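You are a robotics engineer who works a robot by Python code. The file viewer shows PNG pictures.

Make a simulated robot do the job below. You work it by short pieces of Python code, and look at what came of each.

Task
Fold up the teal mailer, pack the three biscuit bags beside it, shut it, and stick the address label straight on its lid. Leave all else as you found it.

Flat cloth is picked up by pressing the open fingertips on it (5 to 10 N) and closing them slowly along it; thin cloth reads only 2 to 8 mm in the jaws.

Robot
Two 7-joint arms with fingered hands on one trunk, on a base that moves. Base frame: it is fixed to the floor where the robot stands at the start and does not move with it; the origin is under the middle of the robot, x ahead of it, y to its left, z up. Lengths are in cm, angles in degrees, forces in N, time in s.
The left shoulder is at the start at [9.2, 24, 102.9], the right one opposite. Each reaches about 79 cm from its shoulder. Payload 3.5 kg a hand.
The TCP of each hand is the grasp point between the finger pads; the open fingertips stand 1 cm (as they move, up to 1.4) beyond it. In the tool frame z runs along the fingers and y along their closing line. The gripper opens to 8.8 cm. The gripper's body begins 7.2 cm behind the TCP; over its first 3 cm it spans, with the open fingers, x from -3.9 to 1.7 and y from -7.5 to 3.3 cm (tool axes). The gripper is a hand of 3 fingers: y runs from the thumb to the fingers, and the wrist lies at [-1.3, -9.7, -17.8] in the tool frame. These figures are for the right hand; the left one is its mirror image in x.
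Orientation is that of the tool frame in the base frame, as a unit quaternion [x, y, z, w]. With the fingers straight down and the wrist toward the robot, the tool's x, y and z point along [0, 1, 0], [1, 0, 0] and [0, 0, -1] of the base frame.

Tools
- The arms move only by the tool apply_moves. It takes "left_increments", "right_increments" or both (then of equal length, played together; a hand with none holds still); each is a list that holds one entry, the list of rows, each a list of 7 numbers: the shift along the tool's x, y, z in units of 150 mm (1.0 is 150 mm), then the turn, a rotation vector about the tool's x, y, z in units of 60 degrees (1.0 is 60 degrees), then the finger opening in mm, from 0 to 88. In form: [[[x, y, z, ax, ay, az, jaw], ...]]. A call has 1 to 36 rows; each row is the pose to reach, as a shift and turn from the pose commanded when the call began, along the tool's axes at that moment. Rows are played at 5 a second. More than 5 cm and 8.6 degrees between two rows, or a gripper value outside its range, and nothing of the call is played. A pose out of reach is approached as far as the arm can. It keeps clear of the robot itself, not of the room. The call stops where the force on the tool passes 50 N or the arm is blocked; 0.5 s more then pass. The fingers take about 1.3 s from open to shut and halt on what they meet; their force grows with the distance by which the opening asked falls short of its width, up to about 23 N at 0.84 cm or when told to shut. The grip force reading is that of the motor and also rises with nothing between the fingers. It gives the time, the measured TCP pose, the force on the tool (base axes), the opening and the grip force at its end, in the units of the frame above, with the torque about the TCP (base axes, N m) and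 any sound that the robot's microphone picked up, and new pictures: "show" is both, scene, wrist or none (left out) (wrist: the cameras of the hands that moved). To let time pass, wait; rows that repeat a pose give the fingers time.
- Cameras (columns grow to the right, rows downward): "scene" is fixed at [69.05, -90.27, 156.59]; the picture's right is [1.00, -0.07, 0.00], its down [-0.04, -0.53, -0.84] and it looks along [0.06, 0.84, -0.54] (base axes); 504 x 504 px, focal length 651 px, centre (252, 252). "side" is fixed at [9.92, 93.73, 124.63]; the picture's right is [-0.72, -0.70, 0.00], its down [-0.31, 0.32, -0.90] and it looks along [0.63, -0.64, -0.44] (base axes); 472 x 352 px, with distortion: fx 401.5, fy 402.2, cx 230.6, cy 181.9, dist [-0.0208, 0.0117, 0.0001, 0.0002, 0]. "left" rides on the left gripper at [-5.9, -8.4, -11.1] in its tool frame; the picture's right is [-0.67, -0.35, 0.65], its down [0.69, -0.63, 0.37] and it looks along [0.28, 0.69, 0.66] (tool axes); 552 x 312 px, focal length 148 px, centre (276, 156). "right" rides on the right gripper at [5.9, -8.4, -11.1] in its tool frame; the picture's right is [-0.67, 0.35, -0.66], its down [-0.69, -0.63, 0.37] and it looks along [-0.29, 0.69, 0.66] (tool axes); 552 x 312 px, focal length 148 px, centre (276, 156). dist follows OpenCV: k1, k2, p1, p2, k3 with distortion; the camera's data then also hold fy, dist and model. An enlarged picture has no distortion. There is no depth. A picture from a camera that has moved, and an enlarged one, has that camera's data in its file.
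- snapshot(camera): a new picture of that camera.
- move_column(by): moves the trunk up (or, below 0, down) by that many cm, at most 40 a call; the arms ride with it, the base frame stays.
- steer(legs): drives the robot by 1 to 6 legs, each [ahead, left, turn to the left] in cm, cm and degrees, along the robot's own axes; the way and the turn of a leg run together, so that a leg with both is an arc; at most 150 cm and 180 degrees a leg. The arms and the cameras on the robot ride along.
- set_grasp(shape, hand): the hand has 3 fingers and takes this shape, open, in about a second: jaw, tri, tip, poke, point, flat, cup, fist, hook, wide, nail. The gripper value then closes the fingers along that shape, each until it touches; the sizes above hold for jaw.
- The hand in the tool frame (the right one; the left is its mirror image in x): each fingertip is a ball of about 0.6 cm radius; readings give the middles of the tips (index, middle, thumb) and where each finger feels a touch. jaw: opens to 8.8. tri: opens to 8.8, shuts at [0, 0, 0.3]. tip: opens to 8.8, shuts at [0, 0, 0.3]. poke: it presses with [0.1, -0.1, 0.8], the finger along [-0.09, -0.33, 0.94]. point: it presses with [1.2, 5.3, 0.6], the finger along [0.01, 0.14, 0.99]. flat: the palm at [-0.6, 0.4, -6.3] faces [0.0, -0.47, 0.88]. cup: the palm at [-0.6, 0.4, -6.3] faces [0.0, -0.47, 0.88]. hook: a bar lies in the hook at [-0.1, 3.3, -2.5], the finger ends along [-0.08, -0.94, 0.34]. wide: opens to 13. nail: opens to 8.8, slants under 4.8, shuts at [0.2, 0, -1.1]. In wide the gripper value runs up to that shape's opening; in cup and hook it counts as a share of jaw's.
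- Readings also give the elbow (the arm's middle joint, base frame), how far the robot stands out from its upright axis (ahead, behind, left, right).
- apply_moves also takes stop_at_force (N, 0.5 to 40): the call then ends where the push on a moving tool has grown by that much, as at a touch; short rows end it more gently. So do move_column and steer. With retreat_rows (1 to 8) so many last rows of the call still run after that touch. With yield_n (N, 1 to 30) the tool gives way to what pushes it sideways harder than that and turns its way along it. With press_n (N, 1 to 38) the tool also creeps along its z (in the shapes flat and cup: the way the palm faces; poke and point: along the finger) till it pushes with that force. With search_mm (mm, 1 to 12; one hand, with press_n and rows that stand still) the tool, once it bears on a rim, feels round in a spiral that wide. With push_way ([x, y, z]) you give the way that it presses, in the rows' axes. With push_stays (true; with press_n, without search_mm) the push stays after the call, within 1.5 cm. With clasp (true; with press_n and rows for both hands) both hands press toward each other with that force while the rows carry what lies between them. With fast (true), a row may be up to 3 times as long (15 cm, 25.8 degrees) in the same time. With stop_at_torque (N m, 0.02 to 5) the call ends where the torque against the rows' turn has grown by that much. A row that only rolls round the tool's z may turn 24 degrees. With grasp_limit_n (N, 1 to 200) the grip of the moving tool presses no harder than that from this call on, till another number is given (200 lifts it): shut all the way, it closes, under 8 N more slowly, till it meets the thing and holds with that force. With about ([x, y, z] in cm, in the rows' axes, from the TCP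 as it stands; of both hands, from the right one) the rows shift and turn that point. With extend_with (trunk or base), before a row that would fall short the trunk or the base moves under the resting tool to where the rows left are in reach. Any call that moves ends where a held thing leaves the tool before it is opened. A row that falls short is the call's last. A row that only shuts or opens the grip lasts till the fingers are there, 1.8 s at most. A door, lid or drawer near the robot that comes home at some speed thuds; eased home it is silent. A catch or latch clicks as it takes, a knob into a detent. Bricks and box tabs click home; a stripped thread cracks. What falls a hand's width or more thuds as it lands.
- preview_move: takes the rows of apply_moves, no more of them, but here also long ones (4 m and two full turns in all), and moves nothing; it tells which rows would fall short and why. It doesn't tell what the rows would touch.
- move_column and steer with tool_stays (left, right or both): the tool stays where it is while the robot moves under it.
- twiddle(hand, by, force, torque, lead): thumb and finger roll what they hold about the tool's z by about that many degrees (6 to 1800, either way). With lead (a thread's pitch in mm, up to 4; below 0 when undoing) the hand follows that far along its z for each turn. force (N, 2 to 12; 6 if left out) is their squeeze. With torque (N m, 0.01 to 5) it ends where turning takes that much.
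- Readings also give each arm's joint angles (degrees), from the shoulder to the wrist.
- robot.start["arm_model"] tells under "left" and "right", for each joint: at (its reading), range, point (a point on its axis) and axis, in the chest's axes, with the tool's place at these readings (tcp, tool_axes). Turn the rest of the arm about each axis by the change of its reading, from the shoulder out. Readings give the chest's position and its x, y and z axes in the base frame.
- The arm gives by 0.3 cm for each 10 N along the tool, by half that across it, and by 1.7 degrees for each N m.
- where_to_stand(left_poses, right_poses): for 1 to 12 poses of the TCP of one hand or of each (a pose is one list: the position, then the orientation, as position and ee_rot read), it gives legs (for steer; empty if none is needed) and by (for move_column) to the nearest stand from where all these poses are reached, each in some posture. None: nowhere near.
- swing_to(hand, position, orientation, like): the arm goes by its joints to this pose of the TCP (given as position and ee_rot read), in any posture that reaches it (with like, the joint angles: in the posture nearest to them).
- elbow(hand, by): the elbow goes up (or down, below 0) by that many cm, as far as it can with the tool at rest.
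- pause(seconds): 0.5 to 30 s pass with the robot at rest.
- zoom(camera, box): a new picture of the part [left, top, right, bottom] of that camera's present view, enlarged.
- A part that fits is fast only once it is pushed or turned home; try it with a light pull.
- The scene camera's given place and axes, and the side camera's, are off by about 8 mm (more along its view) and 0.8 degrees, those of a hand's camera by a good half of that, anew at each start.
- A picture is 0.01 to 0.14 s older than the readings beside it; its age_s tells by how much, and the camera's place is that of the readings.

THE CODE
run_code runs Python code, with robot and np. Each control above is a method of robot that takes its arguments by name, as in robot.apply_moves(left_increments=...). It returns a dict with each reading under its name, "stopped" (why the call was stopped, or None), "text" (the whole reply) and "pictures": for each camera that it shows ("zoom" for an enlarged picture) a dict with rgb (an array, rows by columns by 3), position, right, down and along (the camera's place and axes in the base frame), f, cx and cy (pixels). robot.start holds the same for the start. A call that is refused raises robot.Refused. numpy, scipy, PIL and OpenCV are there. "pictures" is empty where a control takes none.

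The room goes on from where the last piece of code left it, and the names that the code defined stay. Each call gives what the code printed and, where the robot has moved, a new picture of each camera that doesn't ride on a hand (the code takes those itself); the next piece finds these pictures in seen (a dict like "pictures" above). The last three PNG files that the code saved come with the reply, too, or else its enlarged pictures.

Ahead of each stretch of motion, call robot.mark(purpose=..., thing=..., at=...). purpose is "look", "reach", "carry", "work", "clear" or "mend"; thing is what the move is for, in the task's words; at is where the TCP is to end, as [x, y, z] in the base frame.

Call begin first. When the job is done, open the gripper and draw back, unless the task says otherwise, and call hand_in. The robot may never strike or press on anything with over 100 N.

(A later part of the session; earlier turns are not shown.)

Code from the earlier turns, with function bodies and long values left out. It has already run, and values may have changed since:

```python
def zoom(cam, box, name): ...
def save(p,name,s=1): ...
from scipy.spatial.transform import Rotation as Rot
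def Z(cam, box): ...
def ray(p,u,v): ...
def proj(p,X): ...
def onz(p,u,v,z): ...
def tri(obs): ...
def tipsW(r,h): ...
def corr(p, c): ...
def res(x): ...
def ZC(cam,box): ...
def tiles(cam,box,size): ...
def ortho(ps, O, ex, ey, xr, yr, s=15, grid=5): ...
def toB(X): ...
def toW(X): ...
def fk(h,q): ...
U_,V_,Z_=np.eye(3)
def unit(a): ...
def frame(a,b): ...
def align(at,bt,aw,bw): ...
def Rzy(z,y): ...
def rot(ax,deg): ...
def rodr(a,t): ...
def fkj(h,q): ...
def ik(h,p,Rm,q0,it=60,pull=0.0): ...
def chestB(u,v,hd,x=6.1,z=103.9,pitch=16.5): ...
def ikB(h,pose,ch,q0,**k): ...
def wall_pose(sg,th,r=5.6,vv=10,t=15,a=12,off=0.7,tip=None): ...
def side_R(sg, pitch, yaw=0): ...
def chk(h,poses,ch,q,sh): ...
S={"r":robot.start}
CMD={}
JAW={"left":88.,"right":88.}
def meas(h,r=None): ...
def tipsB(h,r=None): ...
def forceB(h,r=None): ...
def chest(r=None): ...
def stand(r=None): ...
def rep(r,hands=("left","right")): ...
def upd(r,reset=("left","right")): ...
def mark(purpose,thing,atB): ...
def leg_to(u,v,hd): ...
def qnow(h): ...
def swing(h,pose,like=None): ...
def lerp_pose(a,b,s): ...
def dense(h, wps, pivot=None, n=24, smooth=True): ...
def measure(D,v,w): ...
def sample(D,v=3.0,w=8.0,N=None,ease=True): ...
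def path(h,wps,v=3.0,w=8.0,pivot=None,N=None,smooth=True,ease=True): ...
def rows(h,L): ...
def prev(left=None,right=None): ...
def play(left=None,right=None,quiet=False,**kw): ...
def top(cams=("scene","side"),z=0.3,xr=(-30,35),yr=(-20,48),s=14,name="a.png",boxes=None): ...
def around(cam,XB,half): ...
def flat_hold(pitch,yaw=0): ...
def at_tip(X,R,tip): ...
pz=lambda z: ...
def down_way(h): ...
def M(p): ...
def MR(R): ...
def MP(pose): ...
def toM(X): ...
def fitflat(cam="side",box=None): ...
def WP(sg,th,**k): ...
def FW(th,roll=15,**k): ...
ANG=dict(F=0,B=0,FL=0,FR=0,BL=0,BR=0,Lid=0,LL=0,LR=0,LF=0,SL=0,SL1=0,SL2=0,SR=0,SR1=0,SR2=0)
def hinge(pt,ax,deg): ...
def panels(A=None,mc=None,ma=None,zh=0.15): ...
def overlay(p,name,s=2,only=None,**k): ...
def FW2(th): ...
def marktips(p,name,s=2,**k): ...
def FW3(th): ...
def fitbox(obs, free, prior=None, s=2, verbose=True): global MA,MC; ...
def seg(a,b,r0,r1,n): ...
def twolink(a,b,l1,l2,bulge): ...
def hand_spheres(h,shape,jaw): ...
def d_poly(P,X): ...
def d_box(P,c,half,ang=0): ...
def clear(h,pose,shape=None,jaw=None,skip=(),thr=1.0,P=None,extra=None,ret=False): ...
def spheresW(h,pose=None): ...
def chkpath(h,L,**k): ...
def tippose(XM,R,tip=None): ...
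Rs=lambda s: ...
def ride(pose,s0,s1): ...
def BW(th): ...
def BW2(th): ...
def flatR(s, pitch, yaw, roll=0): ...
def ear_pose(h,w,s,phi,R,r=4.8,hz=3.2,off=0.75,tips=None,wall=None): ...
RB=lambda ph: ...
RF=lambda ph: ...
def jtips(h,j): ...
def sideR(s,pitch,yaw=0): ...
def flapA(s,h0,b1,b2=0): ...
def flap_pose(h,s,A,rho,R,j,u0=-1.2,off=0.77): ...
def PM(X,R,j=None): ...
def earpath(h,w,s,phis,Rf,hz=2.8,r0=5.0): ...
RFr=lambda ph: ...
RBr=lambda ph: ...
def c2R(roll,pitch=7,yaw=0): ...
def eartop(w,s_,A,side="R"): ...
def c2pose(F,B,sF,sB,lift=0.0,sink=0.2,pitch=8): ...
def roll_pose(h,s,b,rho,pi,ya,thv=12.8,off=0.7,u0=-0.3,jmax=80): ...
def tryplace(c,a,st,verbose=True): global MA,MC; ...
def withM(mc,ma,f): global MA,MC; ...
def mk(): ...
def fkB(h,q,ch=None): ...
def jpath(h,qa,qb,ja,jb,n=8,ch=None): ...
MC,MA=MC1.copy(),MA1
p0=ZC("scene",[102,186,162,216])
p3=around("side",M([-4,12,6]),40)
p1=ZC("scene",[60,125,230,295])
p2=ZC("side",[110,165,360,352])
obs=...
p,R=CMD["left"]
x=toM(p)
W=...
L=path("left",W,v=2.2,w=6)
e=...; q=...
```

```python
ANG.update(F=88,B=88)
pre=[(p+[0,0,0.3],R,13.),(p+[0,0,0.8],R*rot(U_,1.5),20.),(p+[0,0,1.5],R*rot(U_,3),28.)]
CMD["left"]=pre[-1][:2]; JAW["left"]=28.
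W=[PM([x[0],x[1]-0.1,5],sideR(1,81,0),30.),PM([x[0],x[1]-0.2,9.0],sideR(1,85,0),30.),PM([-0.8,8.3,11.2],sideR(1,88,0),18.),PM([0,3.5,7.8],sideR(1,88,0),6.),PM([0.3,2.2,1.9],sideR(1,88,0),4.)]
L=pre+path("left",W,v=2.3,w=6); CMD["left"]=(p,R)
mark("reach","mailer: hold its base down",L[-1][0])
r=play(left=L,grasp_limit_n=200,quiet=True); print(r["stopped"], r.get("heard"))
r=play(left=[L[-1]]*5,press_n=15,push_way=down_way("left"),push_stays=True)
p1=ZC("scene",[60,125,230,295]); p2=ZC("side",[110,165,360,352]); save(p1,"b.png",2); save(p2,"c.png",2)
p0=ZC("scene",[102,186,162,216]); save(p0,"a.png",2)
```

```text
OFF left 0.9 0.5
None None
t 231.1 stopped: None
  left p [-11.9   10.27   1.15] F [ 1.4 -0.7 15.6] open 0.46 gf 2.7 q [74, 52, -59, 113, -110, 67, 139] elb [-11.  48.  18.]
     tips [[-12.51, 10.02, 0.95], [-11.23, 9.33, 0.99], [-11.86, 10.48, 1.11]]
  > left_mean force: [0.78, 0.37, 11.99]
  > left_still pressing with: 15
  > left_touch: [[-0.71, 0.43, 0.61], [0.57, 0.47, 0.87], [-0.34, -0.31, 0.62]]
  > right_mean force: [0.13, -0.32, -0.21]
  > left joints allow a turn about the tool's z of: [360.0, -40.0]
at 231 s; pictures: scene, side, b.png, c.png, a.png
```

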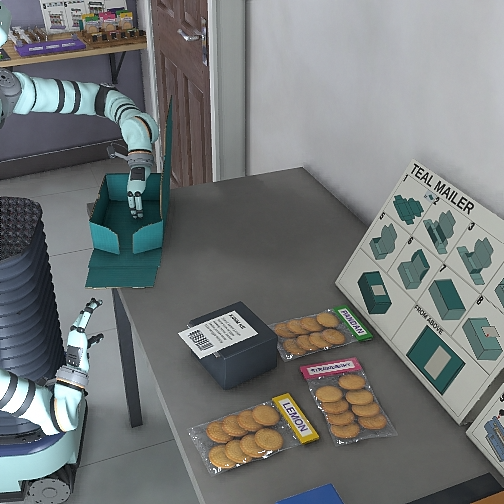

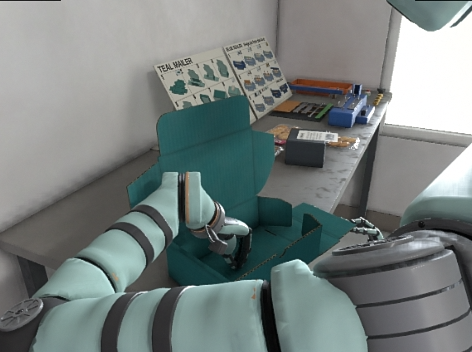

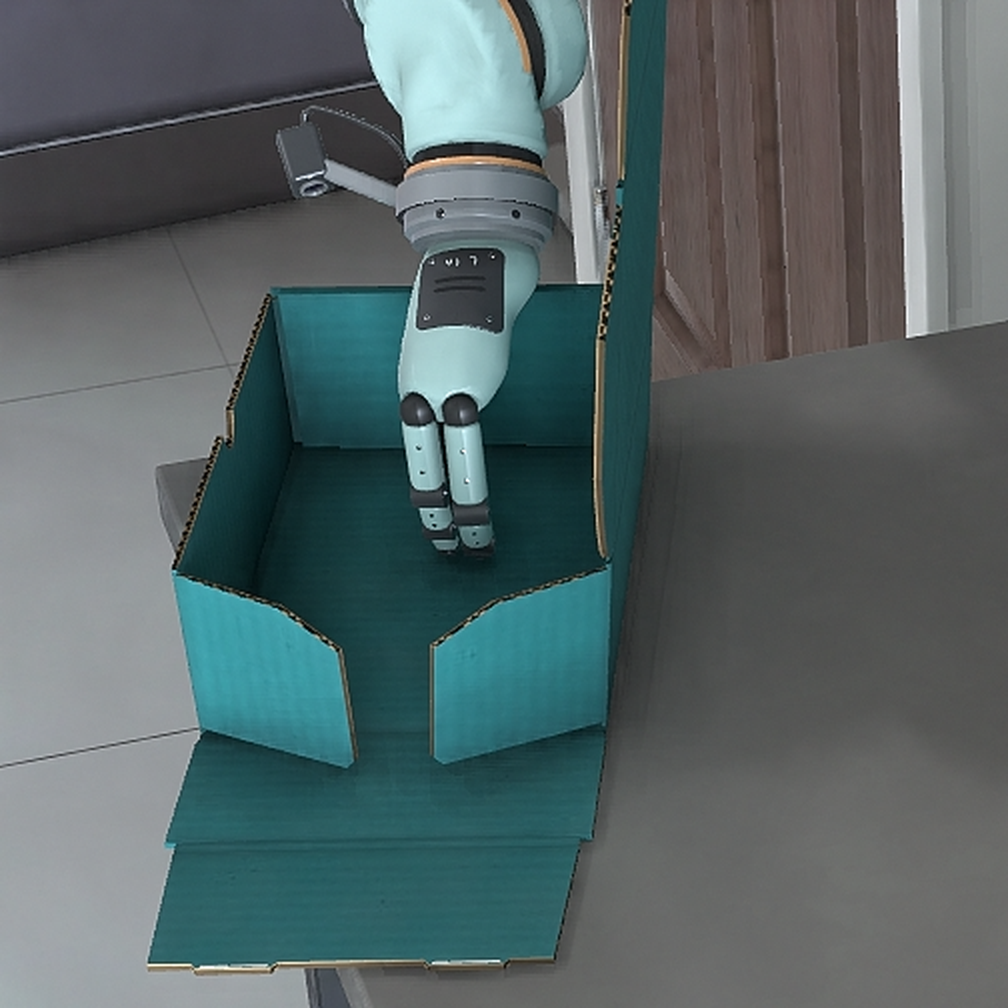

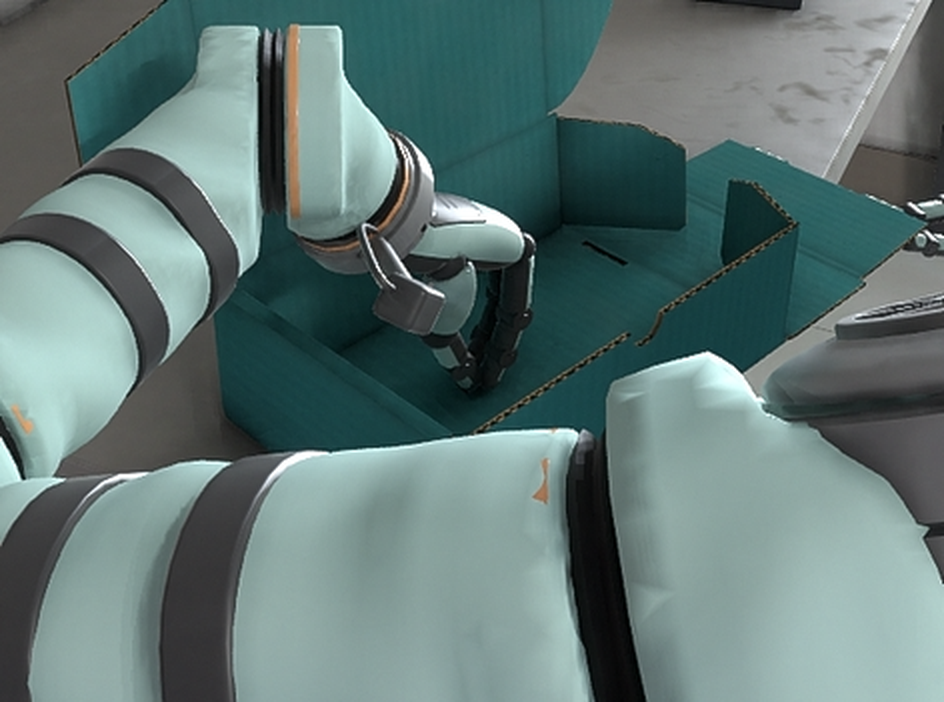

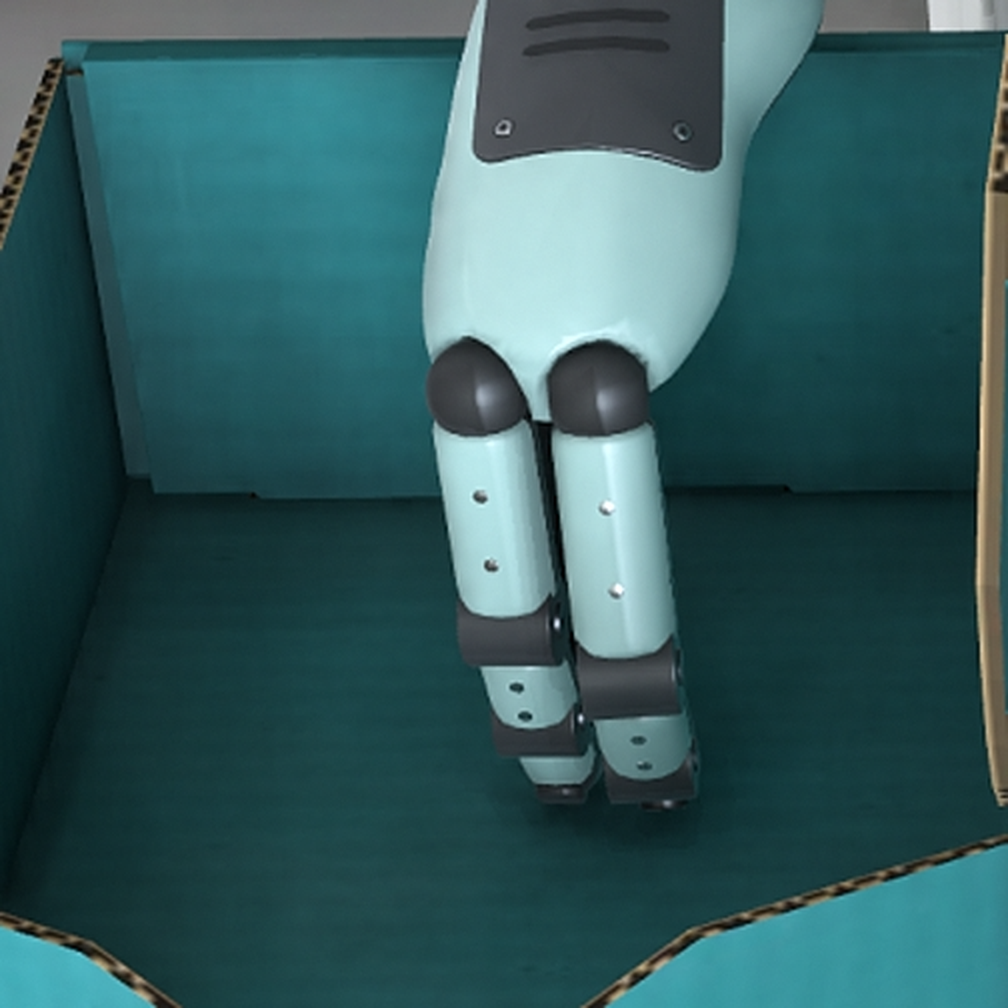

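```python
MC[2]=0.14
obs=[(p1,149,965,"IR",-7.1,-27.1),(p1,555,959,"IR",7.1,-27.1),(p1,593,837,"SR",7.75,-19.3),(p1,166,841,"SR",-7.75,-19.3),(p1,176,569,"F",-14.9,-11.7),(p1,271,295,"F",-14.9,11.7),(p1,610,565,"B",14.85,-11.7),(p2,794,223,"F",-14.9,-11.7),(p2,556,116,"B",14.85,-11.7),(p2,727,141,"IR",7.1,-27.1),(p1,342,652,"FR",-13.1,-18.9),(p1,433,646,"BR",13.1,-18.9),(p2,685,148,"BR",13.1,-18.9),(p2,730,180,"FR",-13.1,-18.9)]
fitbox(obs,["u","v","a","F","B","FR","BR"]); MC[2]=0
ANG.update(SL1=88,SL2=92)
overlay(p1,"a.png")
upd(S["r"],("left",))
seq=[(0,0,5.9,0,26,80,-5.0),(10,0,5.9,1,26,80,-5.0),(20,0,5.9,3,25,80,-5.0),(30,1,5.9,6,24,80,-5),(40,2,5.9,10,22,80,-4.8),(50,2,6.1,14,20,80,-4.2),(60,3,6.2,17,17,80,-3.3),(70,3,6.2,19,15,80,-2.2),(80,4,6.1,21,13,80,-1.3),(90,5,5.9,24,10,80,-.9),(91,17,5.6,28,8,80,-.8),(91,33,5.4,35,7,80,-.7),(91,50,5.3,43,6,80,-.6)]
W=[];q=qnow("right")
for h0,b,rho,pi,ya,j,u0 in seq:
    A=flapA(-1,h0,b/2,b/2); ps=flap_pose("right",-1,A,rho,sideR(-1,pi,ya),float(j),u0=u0,off=0.65 if h0 else 1.2); W.append(ps)
    q,e,J=ikB("right",ps[:2],chest(),q)
    print("  ",(h0,b),ps[0].round(1),np.round(q).astype(int),np.round(e,2),clear("right",ps,P=panels(A),extra=spheresW("left"),thr=1.5))
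print(clear("right",meas("right"),thr=3))
```

```text
{'u': np.float64(-13.5), 'v': np.float64(8.46), 'a': np.float64(-18.25), 'F': np.float64(89.11), 'B': np.float64(84.92), 'FR': np.float64(61.18), 'BR': np.float64(57.09)} res cm [0.13 0.08 0.02 0.1  0.1  0.09 0.11 0.06 0.08 0.02 0.03 0.02 0.03 0.02]
   (0, 0) [-26.7 -14.6  -5.7] [ 11  55 -41  82 -13 104  -7] 0.0 {'IR': ('middle', 0.1)}
   (10, 0) [-26.7 -14.6  -2.7] [  9  60 -40  91  -8  98  -6] 0.0 {'IR': ('middle', -0.2)}
   (20, 0) [-26.7 -14.2  -0.3] [  7  65 -39  97  -4  92  -4] 0.0 {'IR': ('indextip', -0.1)}
   (30, 1) [-26.5 -13.5   2. ] [  6  70 -38 104   1  86  -2] 0.0 {'IR': ('indextip', -0.1)}
   (40, 2) [-26.1 -12.6   4.2] [  7  76 -37 111   6  79   1] 0.0 {'IR': ('indextip', -0.1)}
   (50, 2) [-25.2 -11.6   6.2] [  9  81 -36 116  10  72   5] 0.0 {'IR': ('indextip', -0.1)}
   (60, 3) [-23.8 -10.2   7.9] [ 14  83 -37 119  12  65  11] 0.0 {'IR': ('indextip', -0.1)}
   (70, 3) [-22.1  -8.6   9.1] [ 20  83 -38 120  14  59  16] 0.0 {'IR': ('indextip', -0.1)}
   (80, 4) [-20.5  -6.7   9.8] [ 26  81 -41 121  14  53  22] 0.0 {'IR': ('indextip', -0.1)}
   (90, 5) [-19.3  -4.6  10. ] [ 34  80 -45 121  11  47  28] 0.0 {'IR': ('indextip', -0.1)}
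   (91, 17) [-18.8  -3.5   9.8] [ 39  80 -48 121   9  43  34] 0.0 {'IR': ('indextip', -0.1)}
   (91, 33) [-18.4  -2.6   9.4] [ 46  82 -53 123   7  36  42] 0.01 {'IR': ('indextip', -0.1)}
   (91, 50) [-18.1  -1.8   8.8] [ 57  84 -61 125   2  29  53] 0.01 {'IR': ('indextip', -0.1)}
{'IR': ('indextip', 2.0)}
at 231 s; pictures: a.png
```

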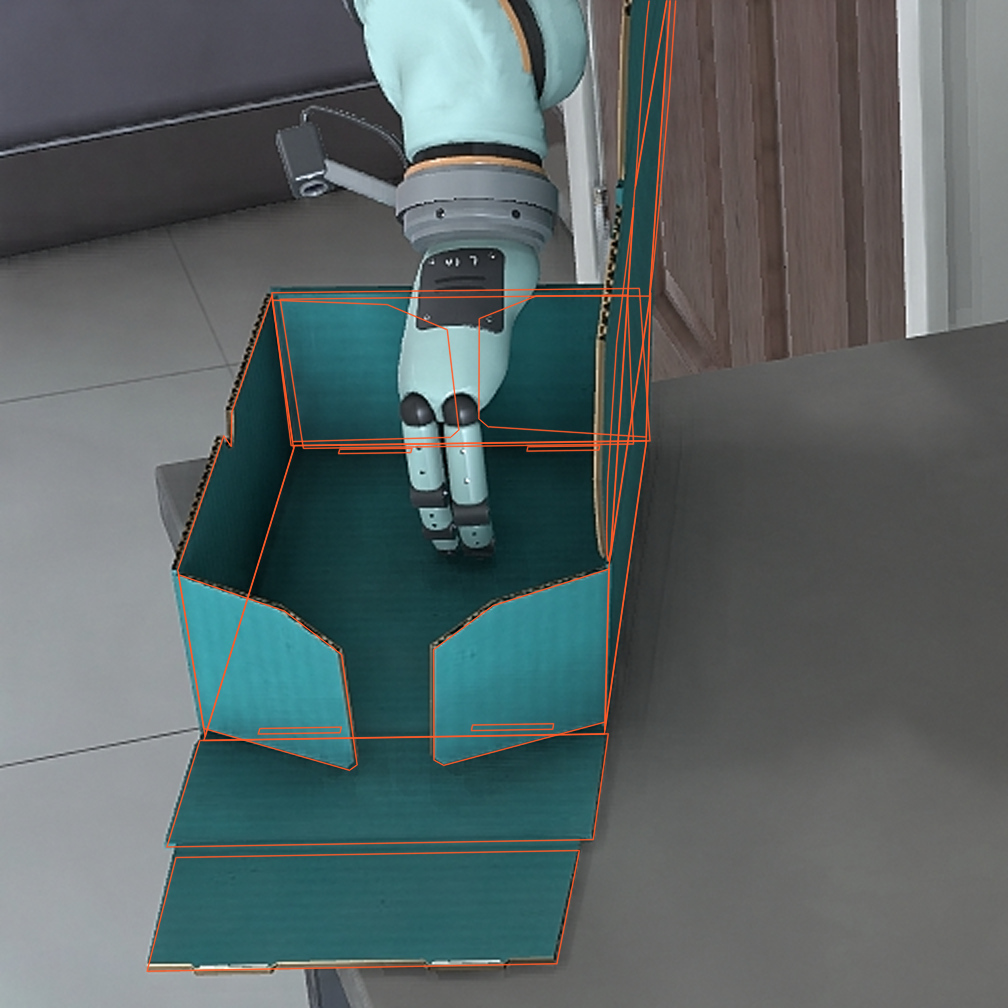

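```python
mark("work","mailer: raise the right side wall",W[2][0])
L=path("right",W[:3],v=1.0,w=3.5); print(len(L))
r=play(right=L,stop_at_force=4); rep(r,["left"])
ANG.update(SR=20)
p1=ZC("scene",[60,145,210,295]); p2=ZC("side",[230,170,400,297]); overlay(p1,"a.png",only=["SR","IR","FR","BR"]); overlay(p2,"b.png",only=["SR","IR","FR","BR"])
pl_=robot.snapshot(camera="left")["pictures"]["left"]; save(pl_,"c.png",2)
```

```text
10
t 235.0 stopped: None
  right p [-26.72 -14.23  -0.43] F [-0.   0.3 -2.3] open 8.14 gf 0.1 q [8, 66, -40, 97, -4, 94, -5] elb [-59. -32.  10.]
     tips [[-26.77, -13.41, 3.8], [-25.58, -14.37, 4.25], [-26.67, -14.26, -5.16]]
  > left_still pressing with: 15
  > left_touch: [[-0.74, 0.51, 0.63], [0.68, 0.53, 0.88], [-0.2, -0.36, 0.78]]
  > right_touch: [[0.79, 4.79, 0.76], -, -]
  > right joints allow a turn about the tool's z of: [160.0, -190.0]
t 235.0 stopped: None
  left p [-11.92  10.3    1.19] F [ 0.5 -0.  15. ] open 0.31 gf 0.4 q [74, 52, -59, 113, -110, 67, 139] elb [-11.  49.  17.]
     tips [[-12.48, 9.95, 0.92], [-11.31, 9.3, 0.97], [-11.87, 10.5, 1.15]]
  > left_still pressing with: 15
  > left_touch: [[-0.74, 0.51, 0.63], [0.68, 0.53, 0.88], [-0.2, -0.36, 0.78]]
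  > right_touch: [[0.79, 4.79, 0.76], -, -]
  > right joints allow a turn about the tool's z of: [160.0, -190.0]
at 235 s; pictures: scene, side, a.png, b.png, c.png
```

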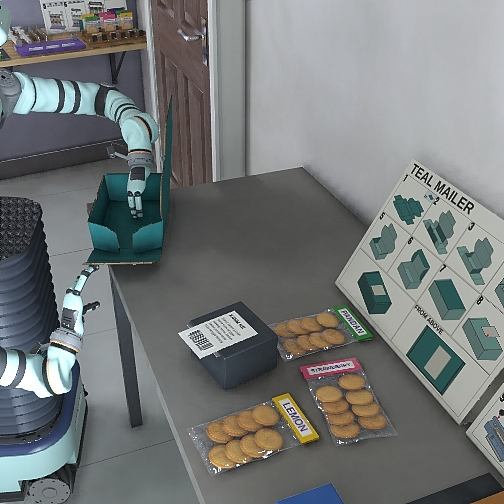

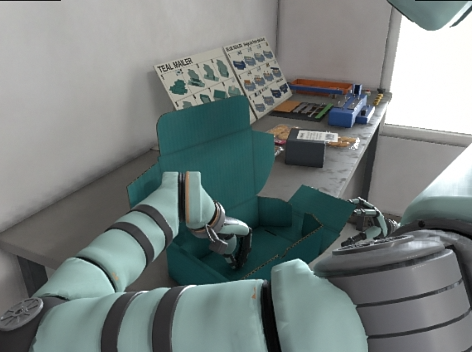

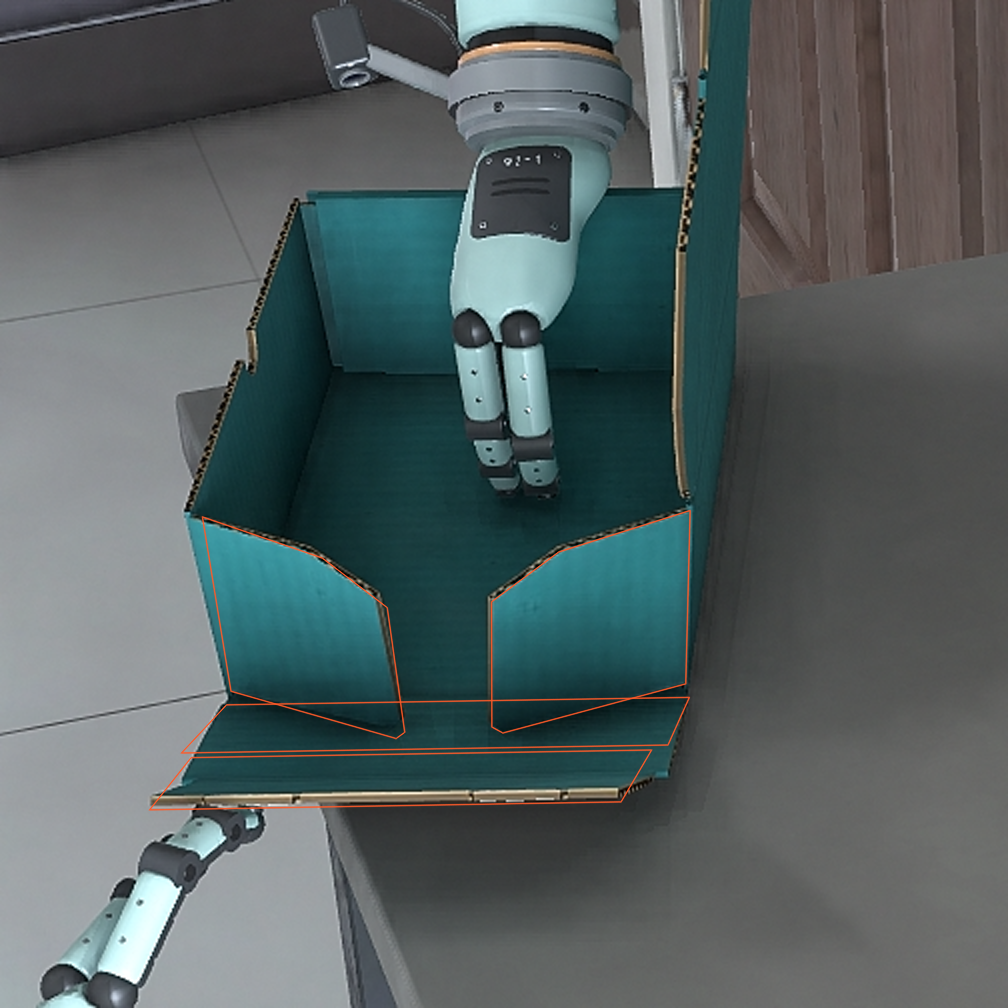

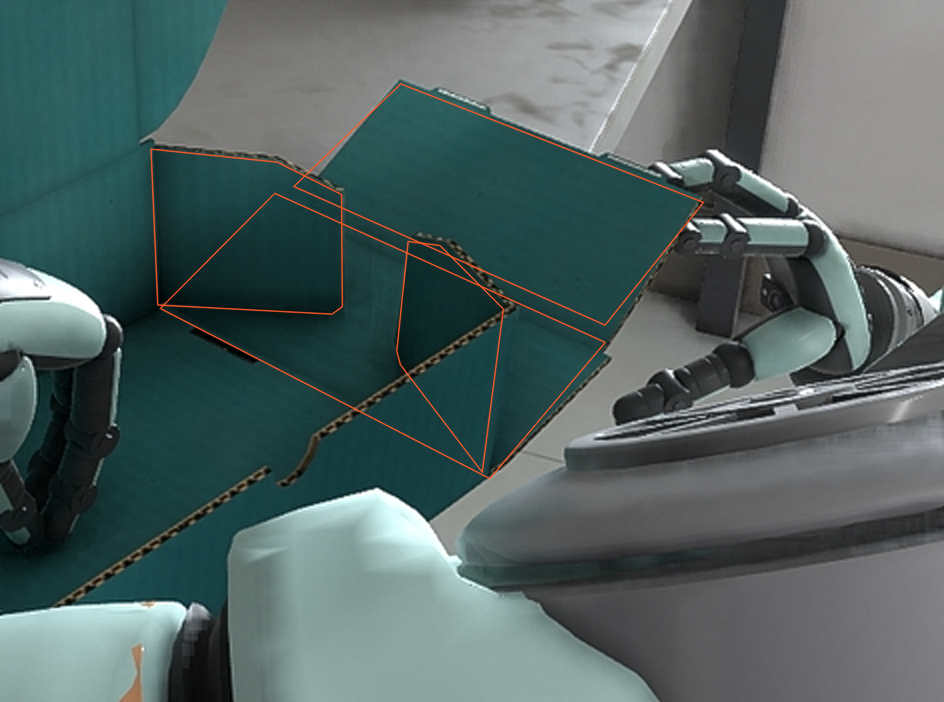

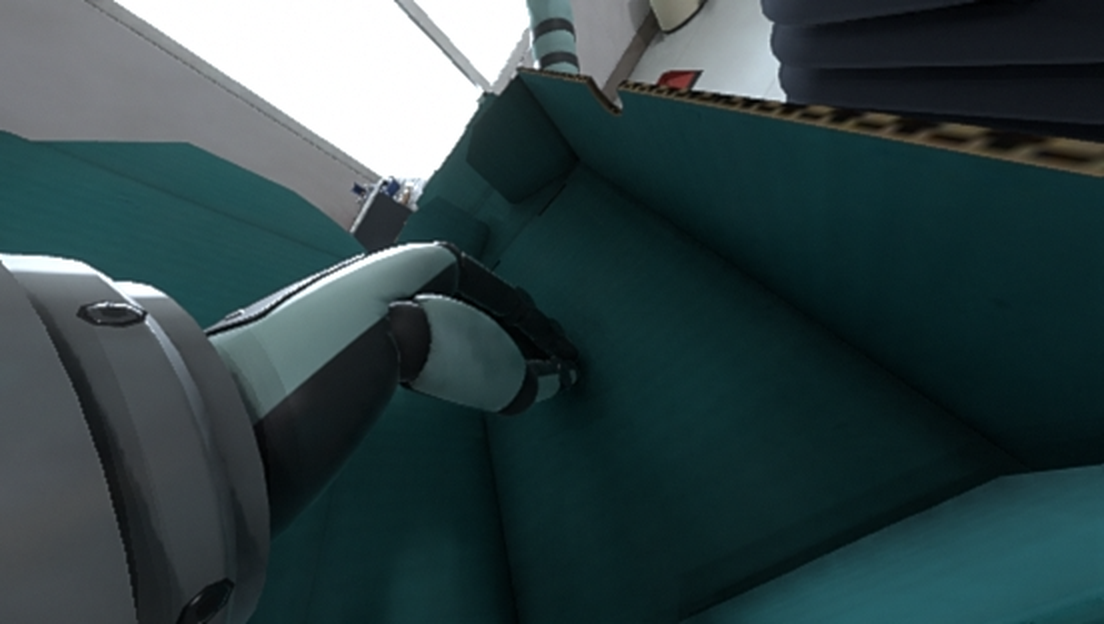

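```python
MC[2]=0.14
obs=[(p1,152,800,"IR",-7.1,-27.1),(p1,622,792,"IR",7.1,-27.1),(p1,668,774,"SR",7.75,-19.3),(p2,610,357,"SR",-7.75,-19.3),(p1,188,513,"F",-14.9,-11.7),(p1,297,203,"F",-14.9,11.7),(p1,691,507,"B",14.85,-11.7),(p2,514,305,"F",-14.9,-11.7),(p2,150,143,"B",14.85,-11.7),(p2,401,81,"IR",7.1,-27.1),(p1,382,601,"FR",-13.1,-18.9),(p1,492,597,"BR",13.1,-18.9),(p2,343,190,"BR",13.1,-18.9),(p2,415,236,"FR",-13.1,-18.9)]
ANG.update(SR=12,SR1=20)
fitbox(obs,["u","v","a","F","B","FR","BR","SR","SR1"]); MC[2]=0
P=panels()
for n in ("FR","BR"): print(n,[toM(x).round(2).tolist() for x in P[n][1]])
def hsR(pitch,yaw,roll): # left hand, pointing to -v', rolled so that the thumb is toward the robot
    return sideR(1,pitch,yaw)*rot(Z_,-roll)
q0=qnow("left"); p0,R0=meas("left")
for pi in (30,45,60,75):
  for ya in (-15,0):
    R=hsR(pi,ya,90); p=M([0,-16.5,5.5]); q=q0.copy(); mx=0;mn=999
    for s in np.linspace(0,1,25):
        ps=lerp_pose((p0+[0,0,8],R0),(p,R),s); q,e,J=ikB("left",ps,chest(),q,pull=0.05); mx=max(mx,e); mn=min(mn,abs(q[5]))
    print(pi,ya,np.round(q).astype(int),round(mx,2),round(mn),toM(p+R.apply([1.3,-9.7,-17.8])).round(0),MR(Rot.identity()).inv().apply(R.apply(V_)).round(2))
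```

```text
{'u': np.float64(-13.64), 'v': np.float64(8.36), 'a': np.float64(-17.99), 'F': np.float64(87.23), 'B': np.float64(84.09), 'FR': np.float64(61.82), 'BR': np.float64(57.73), 'SR': np.float64(11.84), 'SR1': np.float64(17.18)} res cm [0.1  0.03 0.01 0.02 0.12 0.13 0.08 0.1  0.09 0.11 0.08 0.04 0.05 0.06]
FR [[-7.62, -11.7, 0.5], [-1.63, -14.91, 0.79], [-1.29, -15.1, 1.16], [-1.53, -15.1, 5.95], [-3.7, -13.97, 7.1], [-7.94, -11.7, 7.24]]
BR [[7.64, -11.7, 0.5], [1.92, -15.33, 1.09], [1.62, -15.54, 1.47], [2.11, -15.54, 6.25], [4.26, -14.26, 7.28], [8.33, -11.7, 7.21]]
30 -15 [  26  -21  -18  113 -164   89  172] 8.73 63 [-5.  2. 13.] [ 0.97 -0.26  0.  ]
30 0 [  10  -23  -26  121 -164   79  172] 12.77 63 [-10.  -0.  13.] [ 1. -0.  0.]
45 -15 [  34  -11  -26  118 -164   96  172] 14.48 67 [-6. -1. 17.] [ 0.97 -0.26  0.  ]
45 0 [  19  -19  -30  129 -164   91  172] 22.7 67 [-10.  -3.  17.] [ 1. -0.  0.]
60 -15 [  46   -1  -34  119 -164  104  172] 18.68 69 [-7. -4. 20.] [ 0.97 -0.26  0.  ]
60 0 [  37   -2  -36  130 -164  104  172] 27.3 69 [-10.  -6.  20.] [ 1. -0.  0.]
75 -15 [  62    7  -44  117 -164  113  172] 20.76 70 [-8. -8. 22.] [ 0.97 -0.26  0.  ]
75 0 [  62    9  -45  123 -164  119  172] 27.89 70 [-10. -11.  22.] [ 1. -0.  0.]
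at 235 s; pictures: none, as the robot has not moved
```

```python
upd(S["r"],("left",))
Rh=sideR(1,68,0); jh=40.
cm=jtips("left",jh)[:2].mean(0)
def hk(u,v,z,R=Rh,j=jh): return (M([u,v,z])-R.apply(jtips("left",j)[:2].mean(0)),R,j)
Wh=[hk(0.5,-0.5,4.5,sideR(1,84,0),12.),hk(1.2,-7,9.2,sideR(1,75,0),30.),hk(1.8,-13.5,10.0),hk(1.9,-16.8,7.6),hk(1.9,-16.8,3.7)]
Wz=[hk(1.3,-15.2,3.6),hk(1.1,-13.2,3.6),hk(0.9,-15.3,3.6),hk(0.1,-16.3,3.6),hk(-0.8,-16.3,3.6),hk(-0.5,-15.4,3.5),hk(-0.1,-14.9,3.4),hk(0.05,-13.8,3.3),hk(0.1,-12.0,3.2)]
q=qnow("left")
A=dict(ANG,SR=5,SR1=8)
for ps in Wh+Wz:
    q,e,J=ikB("left",ps[:2],chest(),q,pull=0.03)
    print(toM(ps[0]).round(1),toM(ps[0]+ps[1].apply(jtips("left",ps[2])[2])).round(1),np.round(q).astype(int),round(e,2),clear("left",ps,P=panels(A),thr=0.8))
L1=path("left",Wh,v=2.5,w=6); print(len(L1)); prev(left=L1)
```

```text
[0.3 0.7 4.6] [0.3 2.  4.2] [  75   52  -56  114 -107   67  140] 0.0 {}
[ 1.  -4.9  8.9] [ 1.  -2.9  8.1] [  77   45  -52  111 -105   63  143] 0.0 {}
[  1.6 -11.    9.3] [ 1.6 -8.6  8.1] [  77   35  -52  105 -106   57  145] 0.0 {}
[  1.7 -14.3   6.9] [  1.7 -11.9   5.7] [  77   29  -55  100 -109   54  146] 0.0 {}
[  1.7 -14.3   3. ] [  1.7 -11.9   1.8] [  73   28  -57   98 -110   51  143] 0.0 {'BR': ('index', 0.5)}
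[  1.1 -12.7   2.9] [  1.1 -10.3   1.7] [  72   31  -57  101 -109   51  143] 0.0 {'base': ('thumbtip', 0.8), 'BR': ('middle', -0.9)}
[  0.9 -10.7   2.9] [ 0.9 -8.3  1.7] [  70   34  -56  104 -108   51  141] 0.0 {'base': ('thumbtip', 0.8), 'BR': ('middle', 0.8)}
[  0.7 -12.8   2.9] [  0.7 -10.4   1.7] [  72   31  -57  102 -110   51  144] 0.0 {'base': ('thumbtip', 0.8), 'FR': ('index', 0.7), 'BR': ('middle', -0.6)}
[ -0.1 -13.8   2.9] [ -0.1 -11.4   1.7] [  72   30  -58  103 -113   51  147] 0.0 {'base': ('thumbtip', 0.8), 'FR': ('index', 0.4), 'BR': ('middletip', 0.5)}
[ -1.  -13.8   2.9] [ -1.  -11.4   1.7] [  71   30  -58  105 -115   51  149] 0.0 {'base': ('thumbtip', 0.8), 'FR': ('index', 0.1)}
[ -0.7 -12.9   2.8] [ -0.7 -10.5   1.6] [  70   31  -57  105 -114   52  147] 0.0 {'base': ('thumbtip', 0.7), 'FR': ('index', -0.7)}
[ -0.3 -12.4   2.7] [ -0.3 -10.    1.5] [  70   31  -56  105 -113   52  145] 0.0 {'base': ('thumbtip', 0.6), 'FR': ('index', -0.2), 'BR': ('middle', 0.5)}
[ -0.2 -11.3   2.6] [-0.2 -8.9  1.4] [  69   33  -56  106 -112   52  143] 0.0 {'base': ('thumbtip', 0.5), 'FR': ('index', 0.7), 'table': ('thumbtip', 0.8)}
[-0.1 -9.5  2.5] [-0.1 -7.1  1.3] [  67   36  -55  107 -110   53  141] 0.0 {'base': ('thumbtip', 0.4), 'table': ('thumbtip', 0.7)}
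12
every row is in reach
left fingertips at the last pose, as now bent (base frame): [[50.6, 34.2, 80.4], [52.0, 34.0, 80.5], [51.1, 35.0, 80.3]]
at 235 s; pictures: scene, side
```

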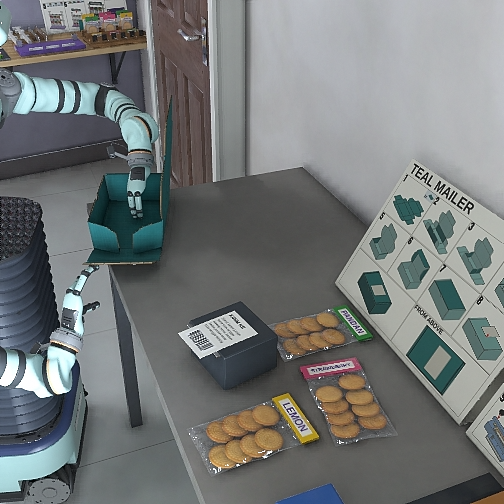

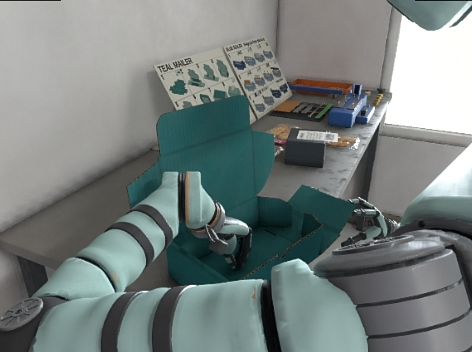

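```python
low=flap_pose("right",-1,flapA(-1,6,0,0),5.9,sideR(-1,1,26),80.,u0=-5.0,off=0.65)
mark("mend","mailer: right side wall caught on the ears; ease it down",low[0])
r=play(right=path("right",[low],v=1.3,w=3.5))
upd(r,("left",))
mark("reach","mailer: right ears",Wh[-1][0])
L1=path("left",Wh,v=2.3,w=6)
r=play(left=L1)
ANG.update(SR=4,SR1=4)
p1=ZC("scene",[70,175,190,295]); p2=ZC("side",[230,170,400,297]); marktips(p1,"a.png",only=["SR","IR","FR","BR"]); marktips(p2,"b.png",only=["SR","IR","FR","BR"])
pl_=robot.snapshot(camera="left")["pictures"]["left"]; save(pl_,"c.png",2)
print([toM(t).round(2) for t in tipsB("left")])
```

```text
t 236.8 stopped: None
  right p [-26.92 -14.74  -3.61] F [ 0.1 -0.2 -1.2] open 7.87 gf 0.1 q [9, 60, -41, 89, -9, 101, -7] elb [-59. -31.   8.]
     tips [[-27.1, -14.01, 0.92], [-25.91, -15.15, 0.99], [-26.81, -14.64, -8.23]]
  > left_still pressing with: 15
  > left_touch: [[-0.68, 0.55, 0.72], [0.63, 0.64, 0.86], [-0.2, -0.38, 0.8]]
  > right_touch: [-, [-0.82, 5.88, -0.8], -]
  > right joints allow a turn about the tool's z of: [160.0, -360.0]
t 240.3 stopped: None
  left p [-16.42  -5.64   2.48] F [-0.1 -0.9  0.4] open 3.9 gf 0.0 q [72, 27, -56, 99, -112, 52, 142] elb [-12.  37.  11.]
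     tips [[-17.64, -7.84, 3.18], [-16.4, -8.3, 3.18], [-15.55, -3.41, 1.25]]
  > left joints allow a turn about the tool's z of: [280.0, -30.0]
[array([  1.2 , -16.64,   3.18]), array([  2.52, -16.7 ,   3.18]), array([  1.82, -11.79,   1.25])]
at 240 s; pictures: scene, side, a.png, b.png, c.png
```

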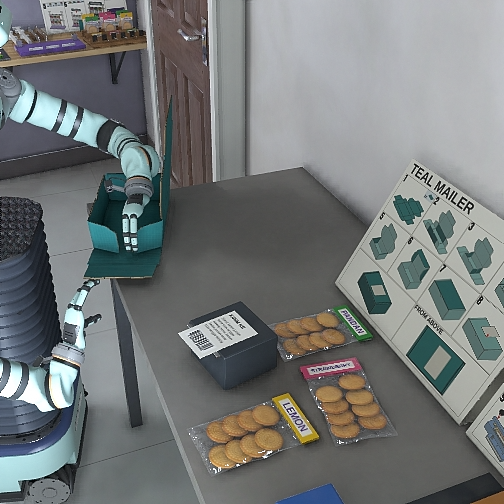

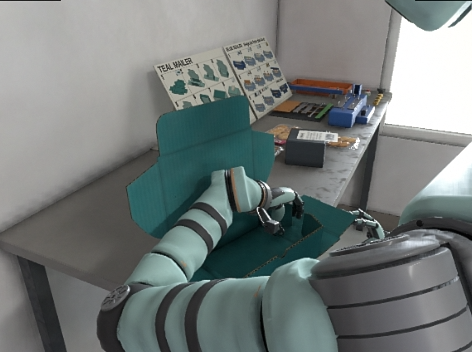

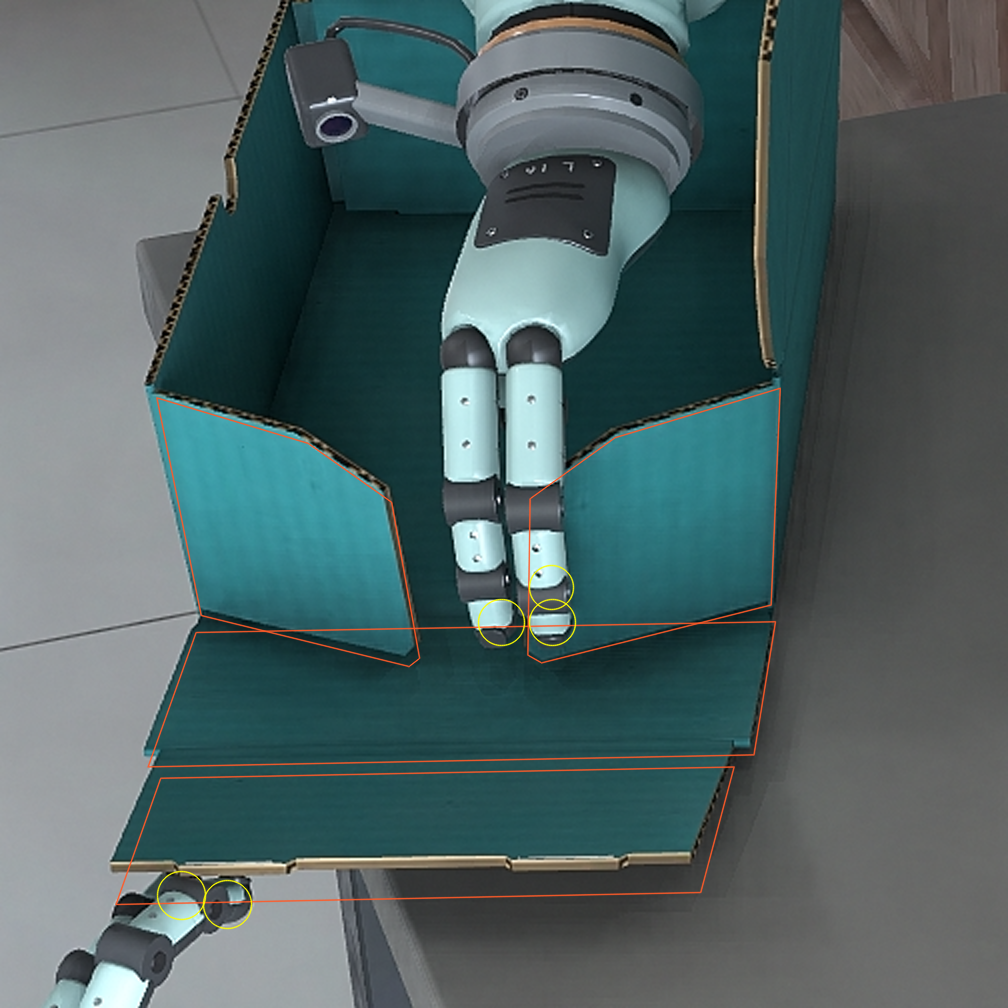

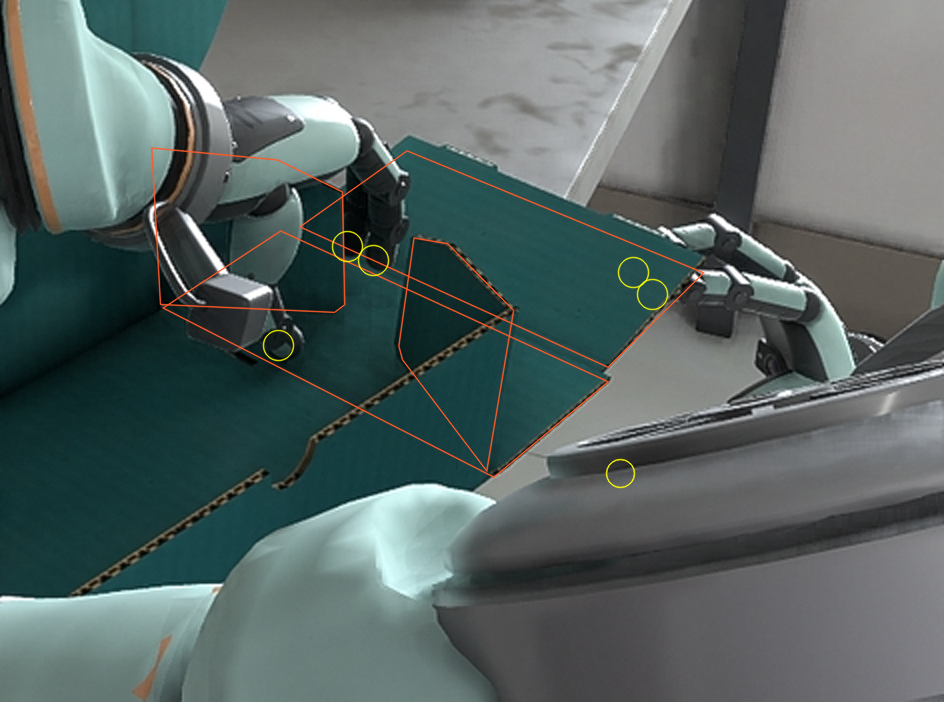

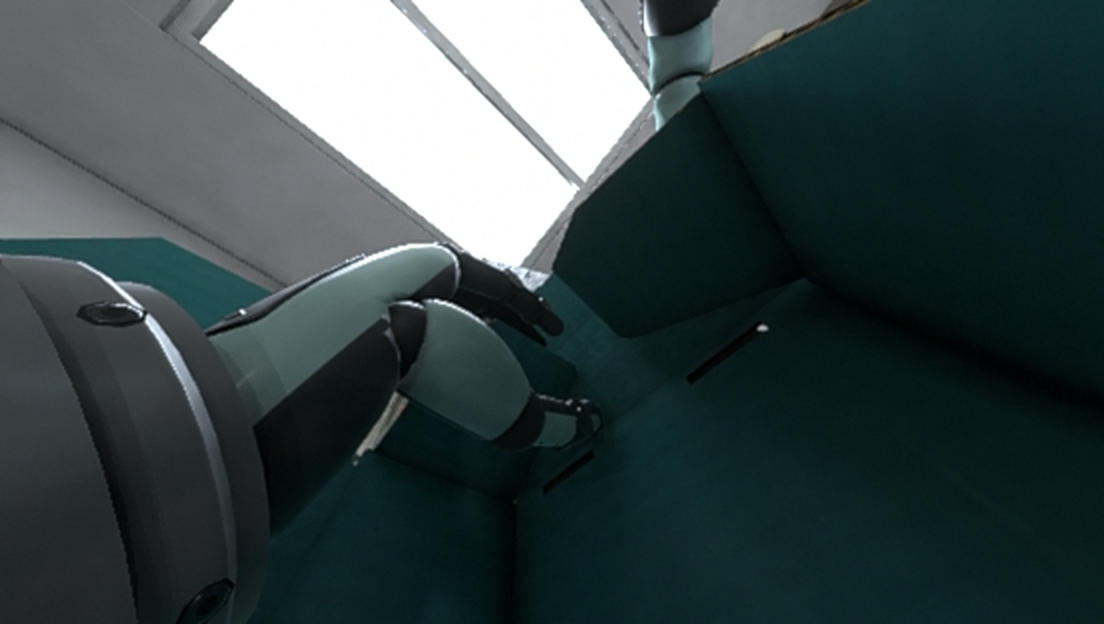

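```python
upd(S["r"],("left",))
Wz=[hk(1.3,-15.2,3.4),hk(0.9,-12.6,3.4),hk(0.8,-15.3,3.4),hk(0.1,-16.3,3.4),hk(-0.85,-16.2,3.4),hk(-0.55,-15.3,3.3),hk(-0.15,-14.85,3.2)]
mark("work","mailer: draw the right ears in",Wz[-1][0])
L=path("left",Wz,v=0.85,w=4,ease=False); print(len(L))
r=play(left=L)
p1=ZC("scene",[70,175,190,295]); p2=ZC("side",[230,170,400,297]); save(p1,"a.png",2); save(p2,"b.png",2)
p3=Z("left",[220,100,380,230]); save(p3,"c.png",2)
print([toM(t).round(2) for t in tipsB("left")])
```

```text
13
t 243.4 stopped: None
  left p [-17.88  -3.31   2.48] F [ 0.2 -0.2  0.2] open 3.91 gf 0.1 q [70, 31, -57, 106, -115, 52, 148] elb [-12.  40.  11.]
     tips [[-19.08, -5.52, 3.17], [-17.84, -5.98, 3.16], [-17.03, -1.06, 1.26]]
  > left joints allow a turn about the tool's z of: [280.0, -30.0]
[array([ -0.89, -14.89,   3.17]), array([  0.44, -14.94,   3.16]), array([ -0.31, -10.01,   1.26])]
at 243 s; pictures: scene, side, a.png, b.png, c.png
```

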